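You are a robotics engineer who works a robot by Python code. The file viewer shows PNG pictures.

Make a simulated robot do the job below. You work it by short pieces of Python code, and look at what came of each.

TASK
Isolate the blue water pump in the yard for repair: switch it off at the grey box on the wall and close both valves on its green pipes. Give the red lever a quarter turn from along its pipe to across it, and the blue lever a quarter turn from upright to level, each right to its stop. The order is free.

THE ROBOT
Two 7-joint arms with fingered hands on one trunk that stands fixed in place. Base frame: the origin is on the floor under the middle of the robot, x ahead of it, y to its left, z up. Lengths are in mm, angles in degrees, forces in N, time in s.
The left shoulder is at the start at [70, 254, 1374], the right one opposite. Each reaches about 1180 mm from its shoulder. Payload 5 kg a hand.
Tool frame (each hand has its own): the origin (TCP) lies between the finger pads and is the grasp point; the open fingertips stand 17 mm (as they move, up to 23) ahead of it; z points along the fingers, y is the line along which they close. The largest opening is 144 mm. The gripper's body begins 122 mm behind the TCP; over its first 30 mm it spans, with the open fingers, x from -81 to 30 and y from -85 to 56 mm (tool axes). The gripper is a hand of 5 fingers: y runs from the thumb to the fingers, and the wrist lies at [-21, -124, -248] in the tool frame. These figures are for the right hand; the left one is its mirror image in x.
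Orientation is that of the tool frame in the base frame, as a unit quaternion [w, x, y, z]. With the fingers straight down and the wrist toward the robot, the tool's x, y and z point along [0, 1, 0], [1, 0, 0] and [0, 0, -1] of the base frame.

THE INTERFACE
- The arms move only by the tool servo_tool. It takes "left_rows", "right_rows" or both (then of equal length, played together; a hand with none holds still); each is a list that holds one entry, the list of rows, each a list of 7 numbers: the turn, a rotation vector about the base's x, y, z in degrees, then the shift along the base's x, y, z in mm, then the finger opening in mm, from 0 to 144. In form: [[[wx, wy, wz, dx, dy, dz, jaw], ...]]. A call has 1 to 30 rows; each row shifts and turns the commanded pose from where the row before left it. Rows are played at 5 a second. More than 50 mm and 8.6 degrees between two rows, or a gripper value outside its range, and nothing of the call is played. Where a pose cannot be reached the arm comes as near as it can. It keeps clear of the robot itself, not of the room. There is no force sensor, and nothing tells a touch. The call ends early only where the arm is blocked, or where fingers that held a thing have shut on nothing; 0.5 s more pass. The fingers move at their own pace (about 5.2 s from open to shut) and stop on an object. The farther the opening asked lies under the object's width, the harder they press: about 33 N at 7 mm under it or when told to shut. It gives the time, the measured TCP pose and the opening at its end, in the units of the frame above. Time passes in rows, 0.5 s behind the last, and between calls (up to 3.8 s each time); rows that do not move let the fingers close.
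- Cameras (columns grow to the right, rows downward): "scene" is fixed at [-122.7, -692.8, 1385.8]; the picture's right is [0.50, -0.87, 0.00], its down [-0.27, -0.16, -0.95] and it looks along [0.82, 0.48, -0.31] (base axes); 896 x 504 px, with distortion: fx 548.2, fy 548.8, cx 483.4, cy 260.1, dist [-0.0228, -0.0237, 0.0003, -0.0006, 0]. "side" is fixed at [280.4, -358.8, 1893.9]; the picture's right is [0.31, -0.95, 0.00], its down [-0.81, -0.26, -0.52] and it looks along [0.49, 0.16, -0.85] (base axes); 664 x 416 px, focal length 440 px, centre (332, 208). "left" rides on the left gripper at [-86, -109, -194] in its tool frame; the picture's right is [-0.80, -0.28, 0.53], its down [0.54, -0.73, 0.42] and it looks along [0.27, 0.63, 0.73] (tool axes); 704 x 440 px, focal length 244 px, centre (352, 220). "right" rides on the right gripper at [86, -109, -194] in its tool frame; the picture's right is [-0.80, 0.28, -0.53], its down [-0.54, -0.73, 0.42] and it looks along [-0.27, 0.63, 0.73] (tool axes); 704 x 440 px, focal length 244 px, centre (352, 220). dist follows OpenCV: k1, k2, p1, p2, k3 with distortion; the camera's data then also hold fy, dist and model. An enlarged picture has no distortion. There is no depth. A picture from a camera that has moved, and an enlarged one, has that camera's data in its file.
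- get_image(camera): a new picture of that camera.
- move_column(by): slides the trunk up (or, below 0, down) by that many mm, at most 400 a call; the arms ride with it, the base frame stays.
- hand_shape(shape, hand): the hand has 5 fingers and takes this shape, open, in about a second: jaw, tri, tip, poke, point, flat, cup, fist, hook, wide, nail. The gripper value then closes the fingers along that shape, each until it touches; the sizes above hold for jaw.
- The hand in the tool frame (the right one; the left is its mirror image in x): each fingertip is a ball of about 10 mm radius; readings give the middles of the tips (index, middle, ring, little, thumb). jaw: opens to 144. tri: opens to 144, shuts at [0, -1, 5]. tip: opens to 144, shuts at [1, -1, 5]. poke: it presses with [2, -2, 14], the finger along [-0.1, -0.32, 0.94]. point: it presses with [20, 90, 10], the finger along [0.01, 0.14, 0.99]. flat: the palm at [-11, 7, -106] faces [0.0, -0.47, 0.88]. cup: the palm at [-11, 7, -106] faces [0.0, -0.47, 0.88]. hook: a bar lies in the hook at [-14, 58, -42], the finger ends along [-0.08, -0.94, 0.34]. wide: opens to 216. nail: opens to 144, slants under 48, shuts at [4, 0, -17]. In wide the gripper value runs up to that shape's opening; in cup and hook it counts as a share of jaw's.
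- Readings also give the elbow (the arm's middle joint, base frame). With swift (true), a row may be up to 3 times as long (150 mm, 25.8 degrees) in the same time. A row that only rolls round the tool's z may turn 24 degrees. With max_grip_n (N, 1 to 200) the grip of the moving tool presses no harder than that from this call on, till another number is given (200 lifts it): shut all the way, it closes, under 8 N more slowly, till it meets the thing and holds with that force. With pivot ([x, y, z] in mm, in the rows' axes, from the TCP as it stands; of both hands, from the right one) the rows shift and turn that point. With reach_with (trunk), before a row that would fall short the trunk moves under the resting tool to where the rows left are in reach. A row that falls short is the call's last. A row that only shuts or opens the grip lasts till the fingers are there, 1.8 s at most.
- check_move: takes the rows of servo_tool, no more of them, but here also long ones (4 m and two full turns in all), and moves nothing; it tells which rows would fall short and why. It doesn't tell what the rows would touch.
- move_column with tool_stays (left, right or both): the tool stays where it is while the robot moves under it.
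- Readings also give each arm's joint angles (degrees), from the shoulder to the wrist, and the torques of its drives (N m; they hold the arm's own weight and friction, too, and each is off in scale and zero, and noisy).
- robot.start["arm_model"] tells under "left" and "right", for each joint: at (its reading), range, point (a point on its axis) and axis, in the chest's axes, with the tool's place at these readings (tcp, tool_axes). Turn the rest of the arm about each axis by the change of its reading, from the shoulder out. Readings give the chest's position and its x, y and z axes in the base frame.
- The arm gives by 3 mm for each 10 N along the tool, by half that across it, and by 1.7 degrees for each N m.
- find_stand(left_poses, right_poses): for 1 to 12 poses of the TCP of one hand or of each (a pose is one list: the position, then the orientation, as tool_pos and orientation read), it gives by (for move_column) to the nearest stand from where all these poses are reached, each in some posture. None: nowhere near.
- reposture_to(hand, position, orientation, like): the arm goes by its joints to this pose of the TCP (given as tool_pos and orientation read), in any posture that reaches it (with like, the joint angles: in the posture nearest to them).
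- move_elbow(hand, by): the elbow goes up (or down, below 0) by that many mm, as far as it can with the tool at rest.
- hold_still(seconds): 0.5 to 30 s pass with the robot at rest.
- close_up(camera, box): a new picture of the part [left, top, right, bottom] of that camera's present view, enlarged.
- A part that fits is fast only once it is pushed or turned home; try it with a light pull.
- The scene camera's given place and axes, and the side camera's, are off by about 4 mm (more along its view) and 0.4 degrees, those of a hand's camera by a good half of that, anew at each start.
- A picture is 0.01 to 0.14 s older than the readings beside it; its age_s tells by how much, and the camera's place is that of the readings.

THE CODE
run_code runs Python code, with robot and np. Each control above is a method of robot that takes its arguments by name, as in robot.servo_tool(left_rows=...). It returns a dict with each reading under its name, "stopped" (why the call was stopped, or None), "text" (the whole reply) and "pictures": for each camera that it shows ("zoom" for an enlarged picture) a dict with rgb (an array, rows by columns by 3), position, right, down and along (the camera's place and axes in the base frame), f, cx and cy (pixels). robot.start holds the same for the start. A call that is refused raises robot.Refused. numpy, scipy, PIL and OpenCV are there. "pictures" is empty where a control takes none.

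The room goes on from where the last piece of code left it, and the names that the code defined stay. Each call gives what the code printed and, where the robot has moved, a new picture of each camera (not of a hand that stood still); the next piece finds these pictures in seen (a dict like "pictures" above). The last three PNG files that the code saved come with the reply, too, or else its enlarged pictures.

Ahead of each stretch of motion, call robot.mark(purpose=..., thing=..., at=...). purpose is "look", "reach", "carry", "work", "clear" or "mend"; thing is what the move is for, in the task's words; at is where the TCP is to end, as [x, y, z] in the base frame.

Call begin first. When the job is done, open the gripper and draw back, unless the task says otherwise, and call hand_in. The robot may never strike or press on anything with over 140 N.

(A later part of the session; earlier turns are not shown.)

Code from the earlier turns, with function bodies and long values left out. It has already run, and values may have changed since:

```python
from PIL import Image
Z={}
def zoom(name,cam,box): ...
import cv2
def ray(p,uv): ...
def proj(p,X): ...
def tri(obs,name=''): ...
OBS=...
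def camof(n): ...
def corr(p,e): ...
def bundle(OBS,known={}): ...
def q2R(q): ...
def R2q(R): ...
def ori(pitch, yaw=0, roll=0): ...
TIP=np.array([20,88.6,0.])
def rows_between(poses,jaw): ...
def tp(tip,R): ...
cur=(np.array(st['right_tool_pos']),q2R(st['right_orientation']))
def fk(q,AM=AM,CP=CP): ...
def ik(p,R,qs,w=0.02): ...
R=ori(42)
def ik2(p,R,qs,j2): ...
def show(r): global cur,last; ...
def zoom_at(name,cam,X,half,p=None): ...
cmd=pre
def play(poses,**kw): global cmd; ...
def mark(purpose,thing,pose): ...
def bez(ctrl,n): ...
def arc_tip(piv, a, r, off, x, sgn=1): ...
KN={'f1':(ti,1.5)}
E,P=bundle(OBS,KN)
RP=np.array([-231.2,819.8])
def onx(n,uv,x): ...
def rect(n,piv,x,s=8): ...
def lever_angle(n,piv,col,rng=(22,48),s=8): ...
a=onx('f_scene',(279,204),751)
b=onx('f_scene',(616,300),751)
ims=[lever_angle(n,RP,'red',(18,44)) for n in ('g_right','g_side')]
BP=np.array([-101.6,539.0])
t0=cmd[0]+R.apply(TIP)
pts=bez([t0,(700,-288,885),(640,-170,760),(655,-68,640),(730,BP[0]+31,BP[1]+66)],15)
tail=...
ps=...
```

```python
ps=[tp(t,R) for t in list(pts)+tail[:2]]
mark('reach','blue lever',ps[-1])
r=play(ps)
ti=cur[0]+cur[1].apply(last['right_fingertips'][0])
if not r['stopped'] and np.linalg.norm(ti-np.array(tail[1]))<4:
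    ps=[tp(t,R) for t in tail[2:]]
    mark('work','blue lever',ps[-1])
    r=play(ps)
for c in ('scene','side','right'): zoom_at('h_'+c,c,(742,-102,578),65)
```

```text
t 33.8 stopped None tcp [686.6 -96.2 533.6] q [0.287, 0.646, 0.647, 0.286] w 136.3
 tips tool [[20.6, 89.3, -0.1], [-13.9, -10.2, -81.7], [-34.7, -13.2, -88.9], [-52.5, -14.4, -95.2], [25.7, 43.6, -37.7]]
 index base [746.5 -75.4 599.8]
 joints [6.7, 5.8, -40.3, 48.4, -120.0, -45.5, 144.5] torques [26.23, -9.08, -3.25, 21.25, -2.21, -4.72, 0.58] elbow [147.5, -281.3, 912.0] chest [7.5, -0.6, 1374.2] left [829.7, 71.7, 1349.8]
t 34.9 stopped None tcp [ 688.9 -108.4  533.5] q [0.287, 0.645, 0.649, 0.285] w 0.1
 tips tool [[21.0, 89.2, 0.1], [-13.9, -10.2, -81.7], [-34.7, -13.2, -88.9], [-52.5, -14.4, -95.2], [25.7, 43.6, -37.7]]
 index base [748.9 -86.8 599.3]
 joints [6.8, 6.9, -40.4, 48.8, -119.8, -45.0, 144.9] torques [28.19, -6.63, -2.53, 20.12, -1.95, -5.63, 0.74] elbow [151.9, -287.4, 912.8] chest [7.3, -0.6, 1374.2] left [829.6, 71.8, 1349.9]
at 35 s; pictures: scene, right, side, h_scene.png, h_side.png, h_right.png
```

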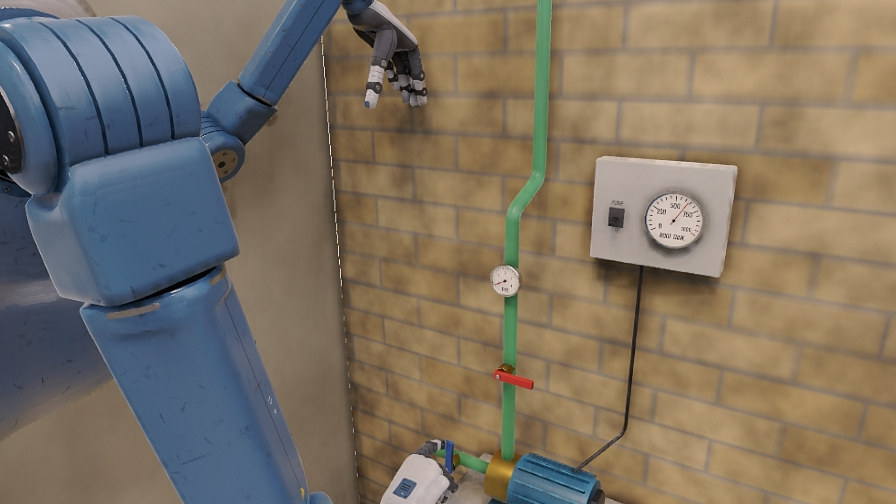

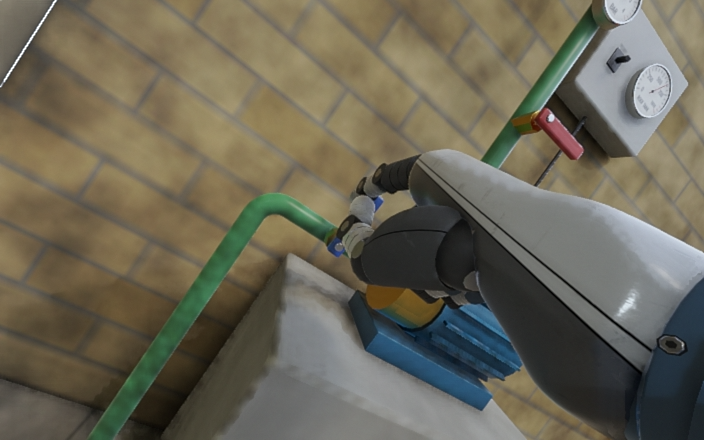

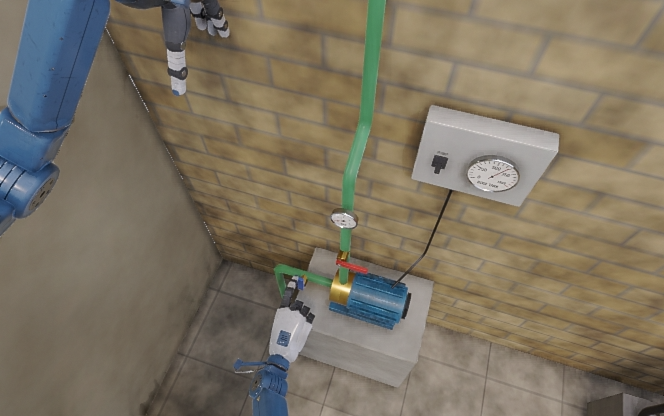

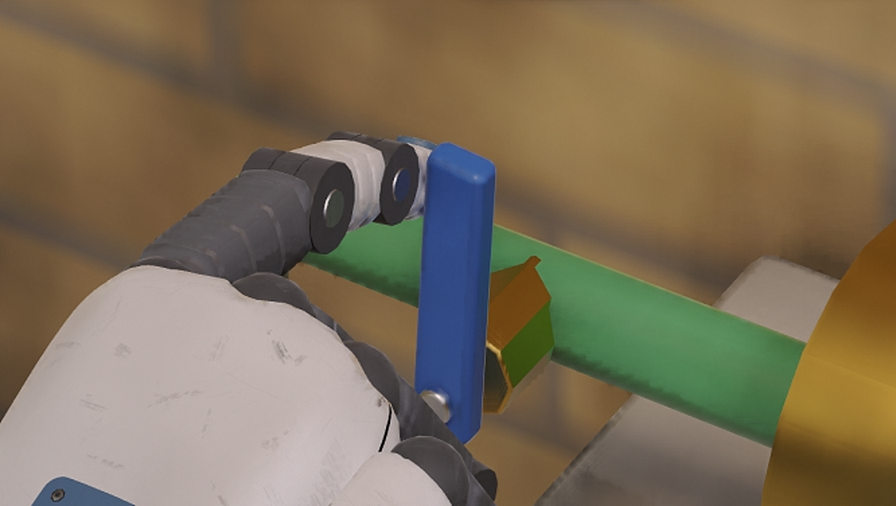

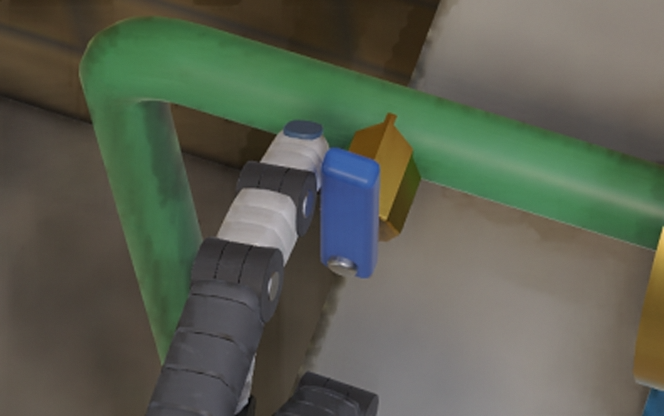

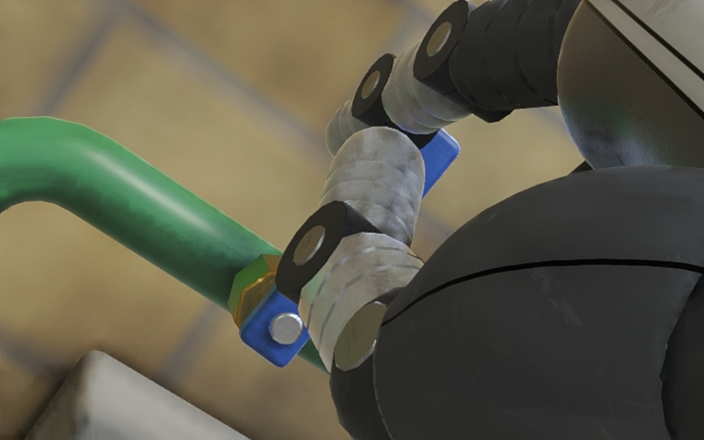

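```python
OBS['bb'].append(('h_right',(287,329)))
E,P=bundle(OBS,KN)
o,d=ray(corr(Z['pump_side'],E['side']),(264,208));pf=o+d*(457-o[2])/d[2];print('pump foot front',pf)
assert pf[0]>715
BP=P['bb'][1:].copy()
angs=[10,17,25,33,41,49,57,65,72,78,83,87,90.5,93.5]
ps=[tp(arc_tip(BP,a,np.interp(a,[5,35],[60,57]),18.5,np.interp(a,[5,40],[749,747.5])),R) for a in angs]
mark('work','blue lever',ps[-1])
r=play(ps);print('aim',ps[-1][0]+R.apply(TIP))
for c in ('side','right'): zoom_at('i_'+c,c,(742,-135,545),55)
ims=[lever_angle(n,BP,'blue',(14,42)) for n in ('i_right','i_side')]
Image.fromarray(np.vstack(ims)).save('rect.png')
```

```text
cost 7.2
scene [0.53, -2.18, -5.09, 0.18, 0.02, -0.34]
side [1.18, -1.01, 1.86, -0.08, -0.07, -0.04]
right [-0.67, 0.14, -0.16, 0.26, -0.28, 0.1]
left [0.01, 0.93, -1.01, 0.09, -0.05, 0.15]
rb [ 738.8 -231.   819.5] [1.2 1.3 1.2]
rt [ 746.2 -230.9  893.2] [1.2 1.2 1.2]
bb [ 738.7 -101.2  538.9] [1.5 1.4 1.3]
bt [ 746.3 -101.3  612.6] [1.5 1.4 1.4]
p1 [ 895.9 -386.1 1158.9] [1.1 1.4 1.3]
p2 [ 895.5 -415.5 1159.4] [1.3 1.4 1.4]
p3 [ 895.  -386.2 1122. ] [1.2 1.4 1.3]
p4 [ 895.1 -415.5 1122. ] [1.2 1.4 1.3]
tt [ 872.4 -400.7 1149.3] [1.1 1.3 1.3]
f1 [ 722.6 -201.1  887.4] [1.1 1.2 1.1]
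pump foot front [ 728.4 -202.3  457. ]
t 38.2 stopped None tcp [ 688.9 -176.6  488.3] q [0.288, 0.644, 0.647, 0.289] w 0.1
 tips tool [[20.1, 91.2, -1.1], [-13.9, -10.2, -81.7], [-34.7, -13.2, -88.9], [-52.5, -14.4, -95.2], [25.7, 43.6, -37.7]]
 index base [ 748.8 -156.2  557. ]
 joints [12.2, 7.6, -45.0, 32.6, -124.3, -51.7, 160.3] torques [25.58, -4.18, -3.2, 14.17, -1.11, -4.02, 0.47] elbow [191.1, -292.1, 921.1] chest [7.1, -0.8, 1374.3] left [829.4, 71.7, 1350.0]
aim [ 747.5 -159.2  553.9]
i_right angle top/bottom edge [np.float64(89.7), np.float64(89.5)] edge z 8.3 -8.4
i_side angle top/bottom edge [np.float64(90.0), np.float64(80.3)] edge z 30.0 -7.5
at 38 s; pictures: scene, right, side, i_side.png, i_right.png, rect.png
```

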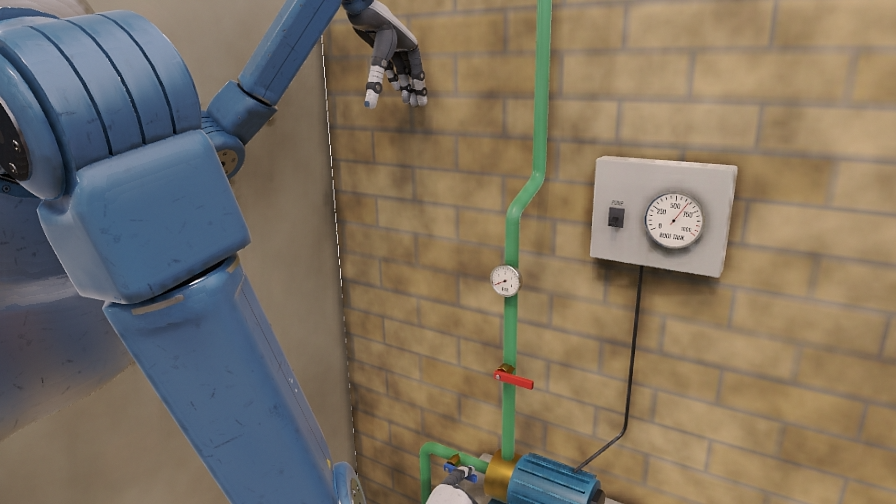

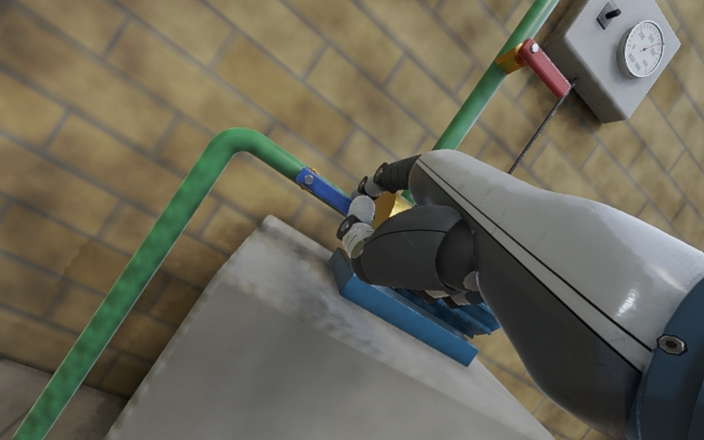

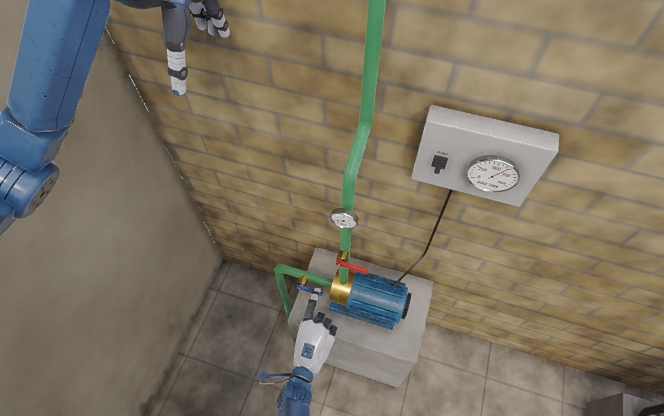

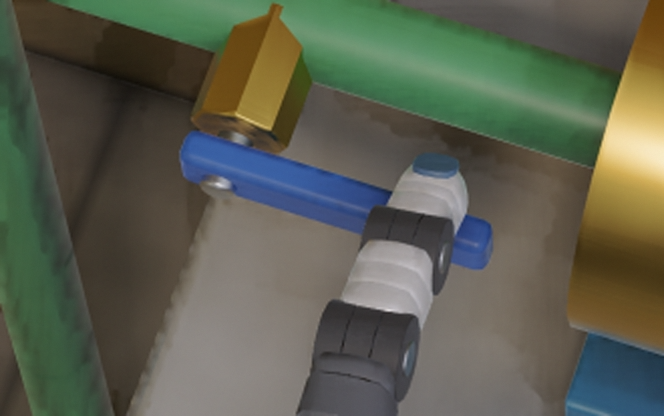

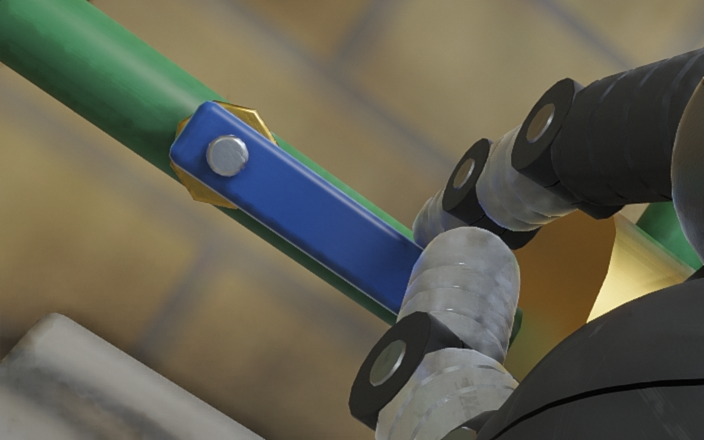

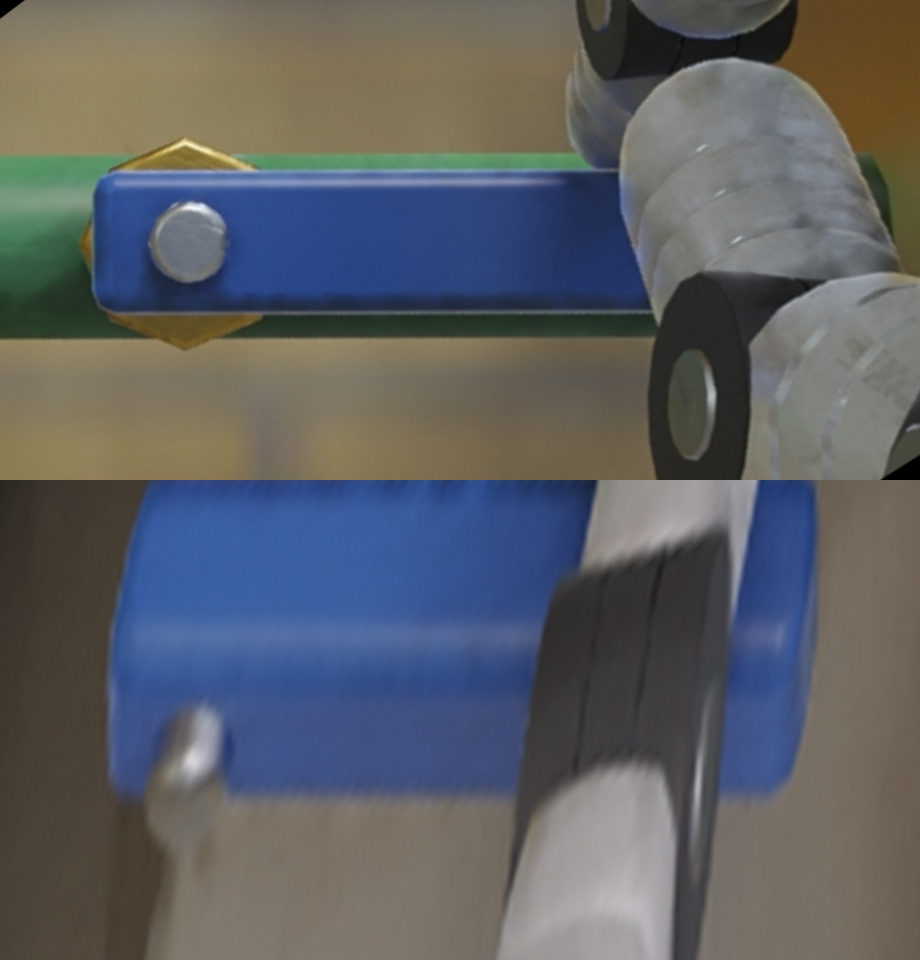

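```python
t0=cmd[0]+R.apply(TIP)
ps=[tp(t,R) for t in bez([t0,(735,-159,590),(620,-175,680)],7)]
mark('clear','blue lever',ps[-1])
r=play(ps)
r=robot.hand_shape(shape='jaw',hand='right');show(r)
zoom_at('j_red_scene','scene',(742,-265,822),50);zoom_at('j_blue_scene','scene',(742,-135,540),50)
ims=[lever_angle('j_red_scene',RP,'red',(22,64)),lever_angle('j_blue_scene',BP,'blue',(22,64))]
zoom_at('j_sw_scene','scene',(850,-380,1100),150)
Image.fromarray(np.vstack(ims)).save('rect.png')
```

```text
t 40.2 stopped None tcp [ 560.6 -196.5  611.9] q [0.286, 0.648, 0.646, 0.284] w 136.4
 tips tool [[20.6, 88.1, -0.4], [-13.9, -10.2, -81.7], [-34.7, -13.2, -88.9], [-52.5, -14.4, -95.2], [25.7, 43.6, -37.7]]
 index base [ 619.8 -176.   677.1]
 joints [-15.0, 20.1, -31.9, 83.2, -114.3, -38.8, 133.7] torques [9.81, 0.72, -2.39, 22.86, -2.52, -4.37, 0.66] elbow [-17.8, -393.8, 938.0] chest [7.5, -0.4, 1373.7] left [830.8, 70.8, 1350.0]
t 41.1 stopped None tcp [ 561.1 -196.4  612.4] q [0.288, 0.645, 0.647, 0.287] w 131.4
 tips tool [[8.7, 79.2, 4.9], [-15.1, 70.1, 6.4], [-39.0, 68.9, 3.1], [-62.7, 64.1, -18.9], [0.6, -76.2, 5.4]]
 index base [ 617.7 -187.5  667.9]
 joints [-14.9, 20.1, -32.0, 83.1, -114.4, -38.9, 133.8] torques [8.52, 0.59, -1.87, 23.25, -2.44, -4.37, 0.57] elbow [-14.4, -397.0, 934.7] chest [7.5, -0.3, 1373.7] left [830.5, 70.8, 1350.1]
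j_red_scene angle top/bottom edge [np.float64(89.5), np.float64(90.0)] edge z 13.1 -8.1
Traceback (most recent call last):
  File "code20", line 8, in <module>
    ims=[lever_angle('j_red_scene',RP,'red',(22,64)),lever_angle('j_blue_scene',BP,'blue',(22,64))]
                                                     ~~~~~~~~~~~^^^^^^^^^^^^^^^^^^^^^^^^^^^^^^^^^^
  File "code15", line 17, in lever_angle
    print(n,'angle top/bottom edge',[round(90+np.degrees(np.arctan(np.polyfit(xs,e,1)[0])),1) for e in (T,B)],'edge z',round(30-np.mean(T)/s,1),round(30-np.mean(B)/s,1))
                                                                   ~~~~~~~~~~^^^^^^^^
TypeError: expected non-empty vector for x
at 41 s; pictures: scene, right, side, j_red_scene.png, j_blue_scene.png
```

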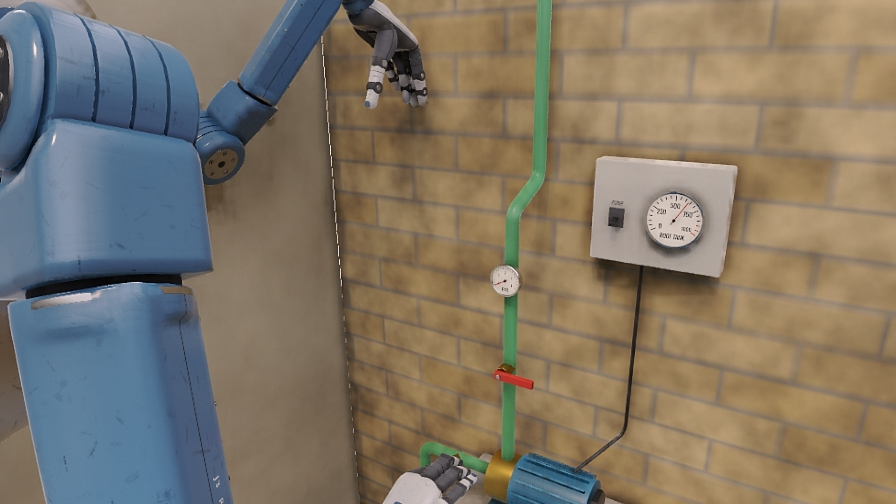

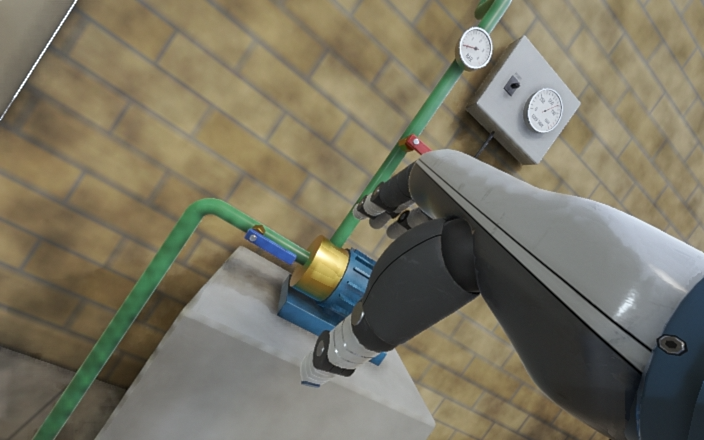

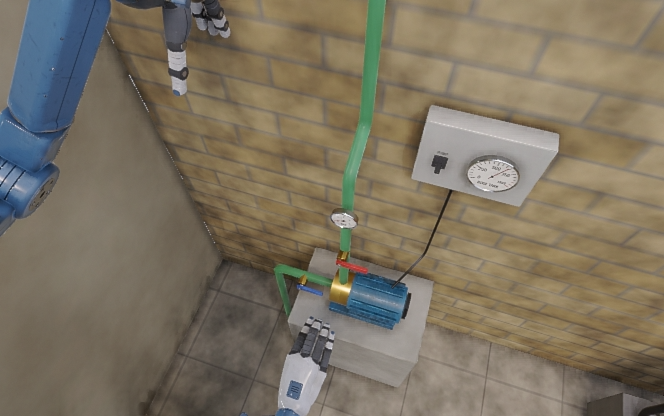

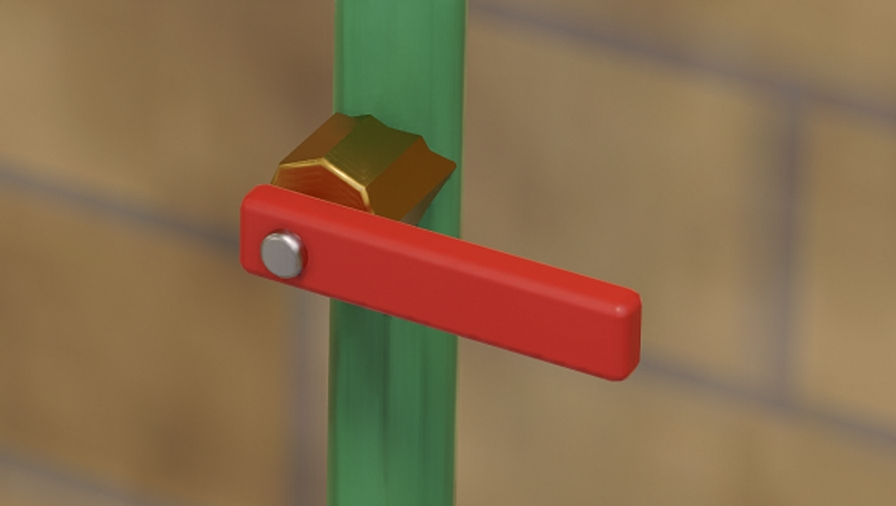

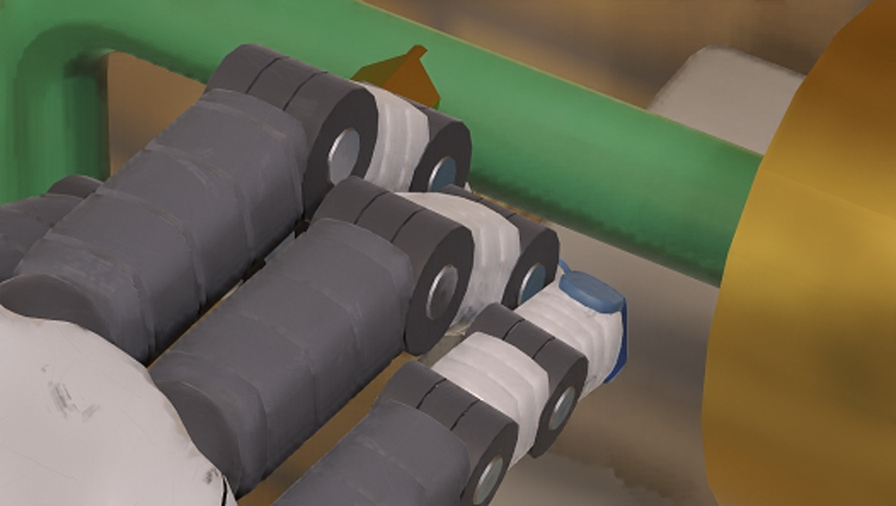

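```python
zoom_at('k_right','right',(742,-135,540),50)
im=lever_angle('k_right',BP,'blue',(14,64))
zoom_at('k_scene','scene',(850,-380,1095),140)
Image.fromarray(im).save('rect.png')
```

```text
k_right angle top/bottom edge [np.float64(89.8), np.float64(90.0)] edge z 10.8 -7.6
at 41 s; pictures: k_right.png, k_scene.png, rect.png
```

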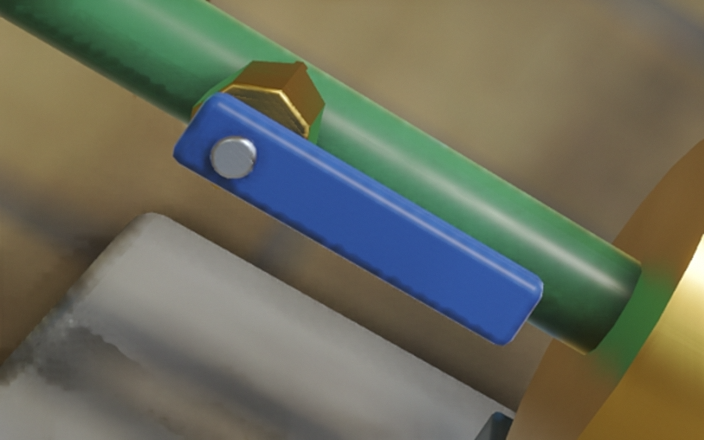

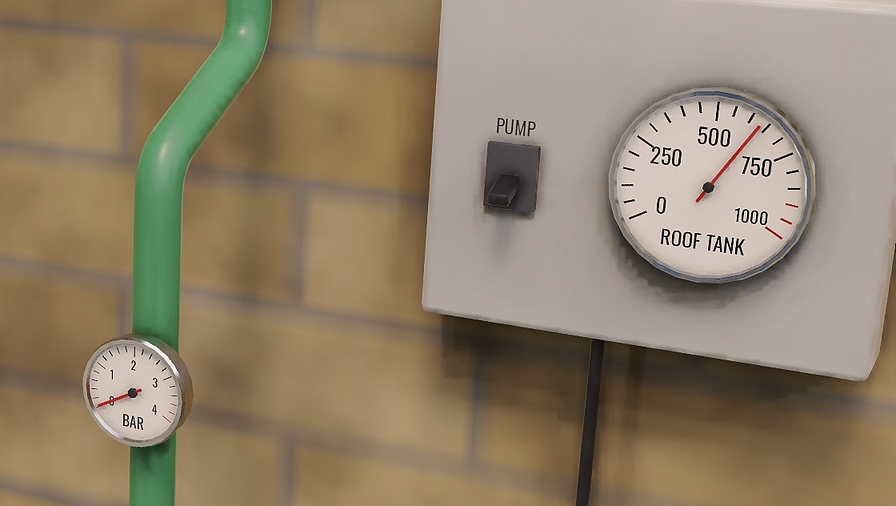

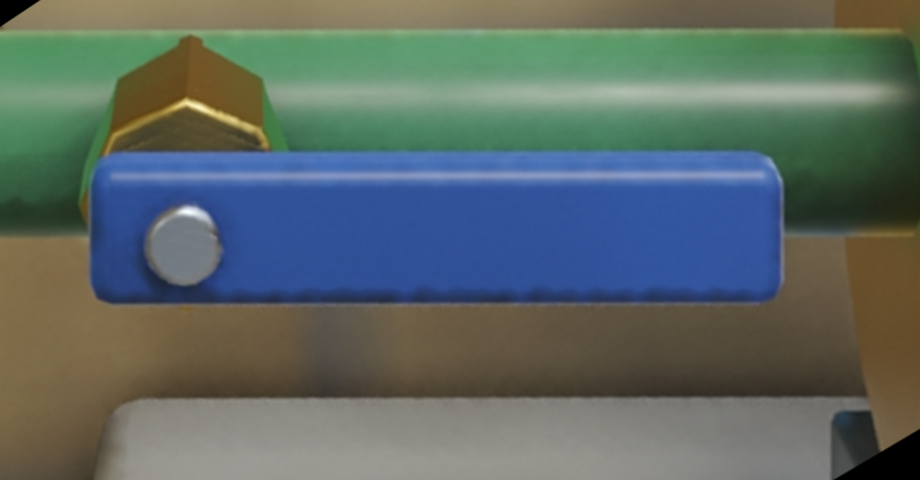

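Request:
hand_in()

```text
Handed in.
```

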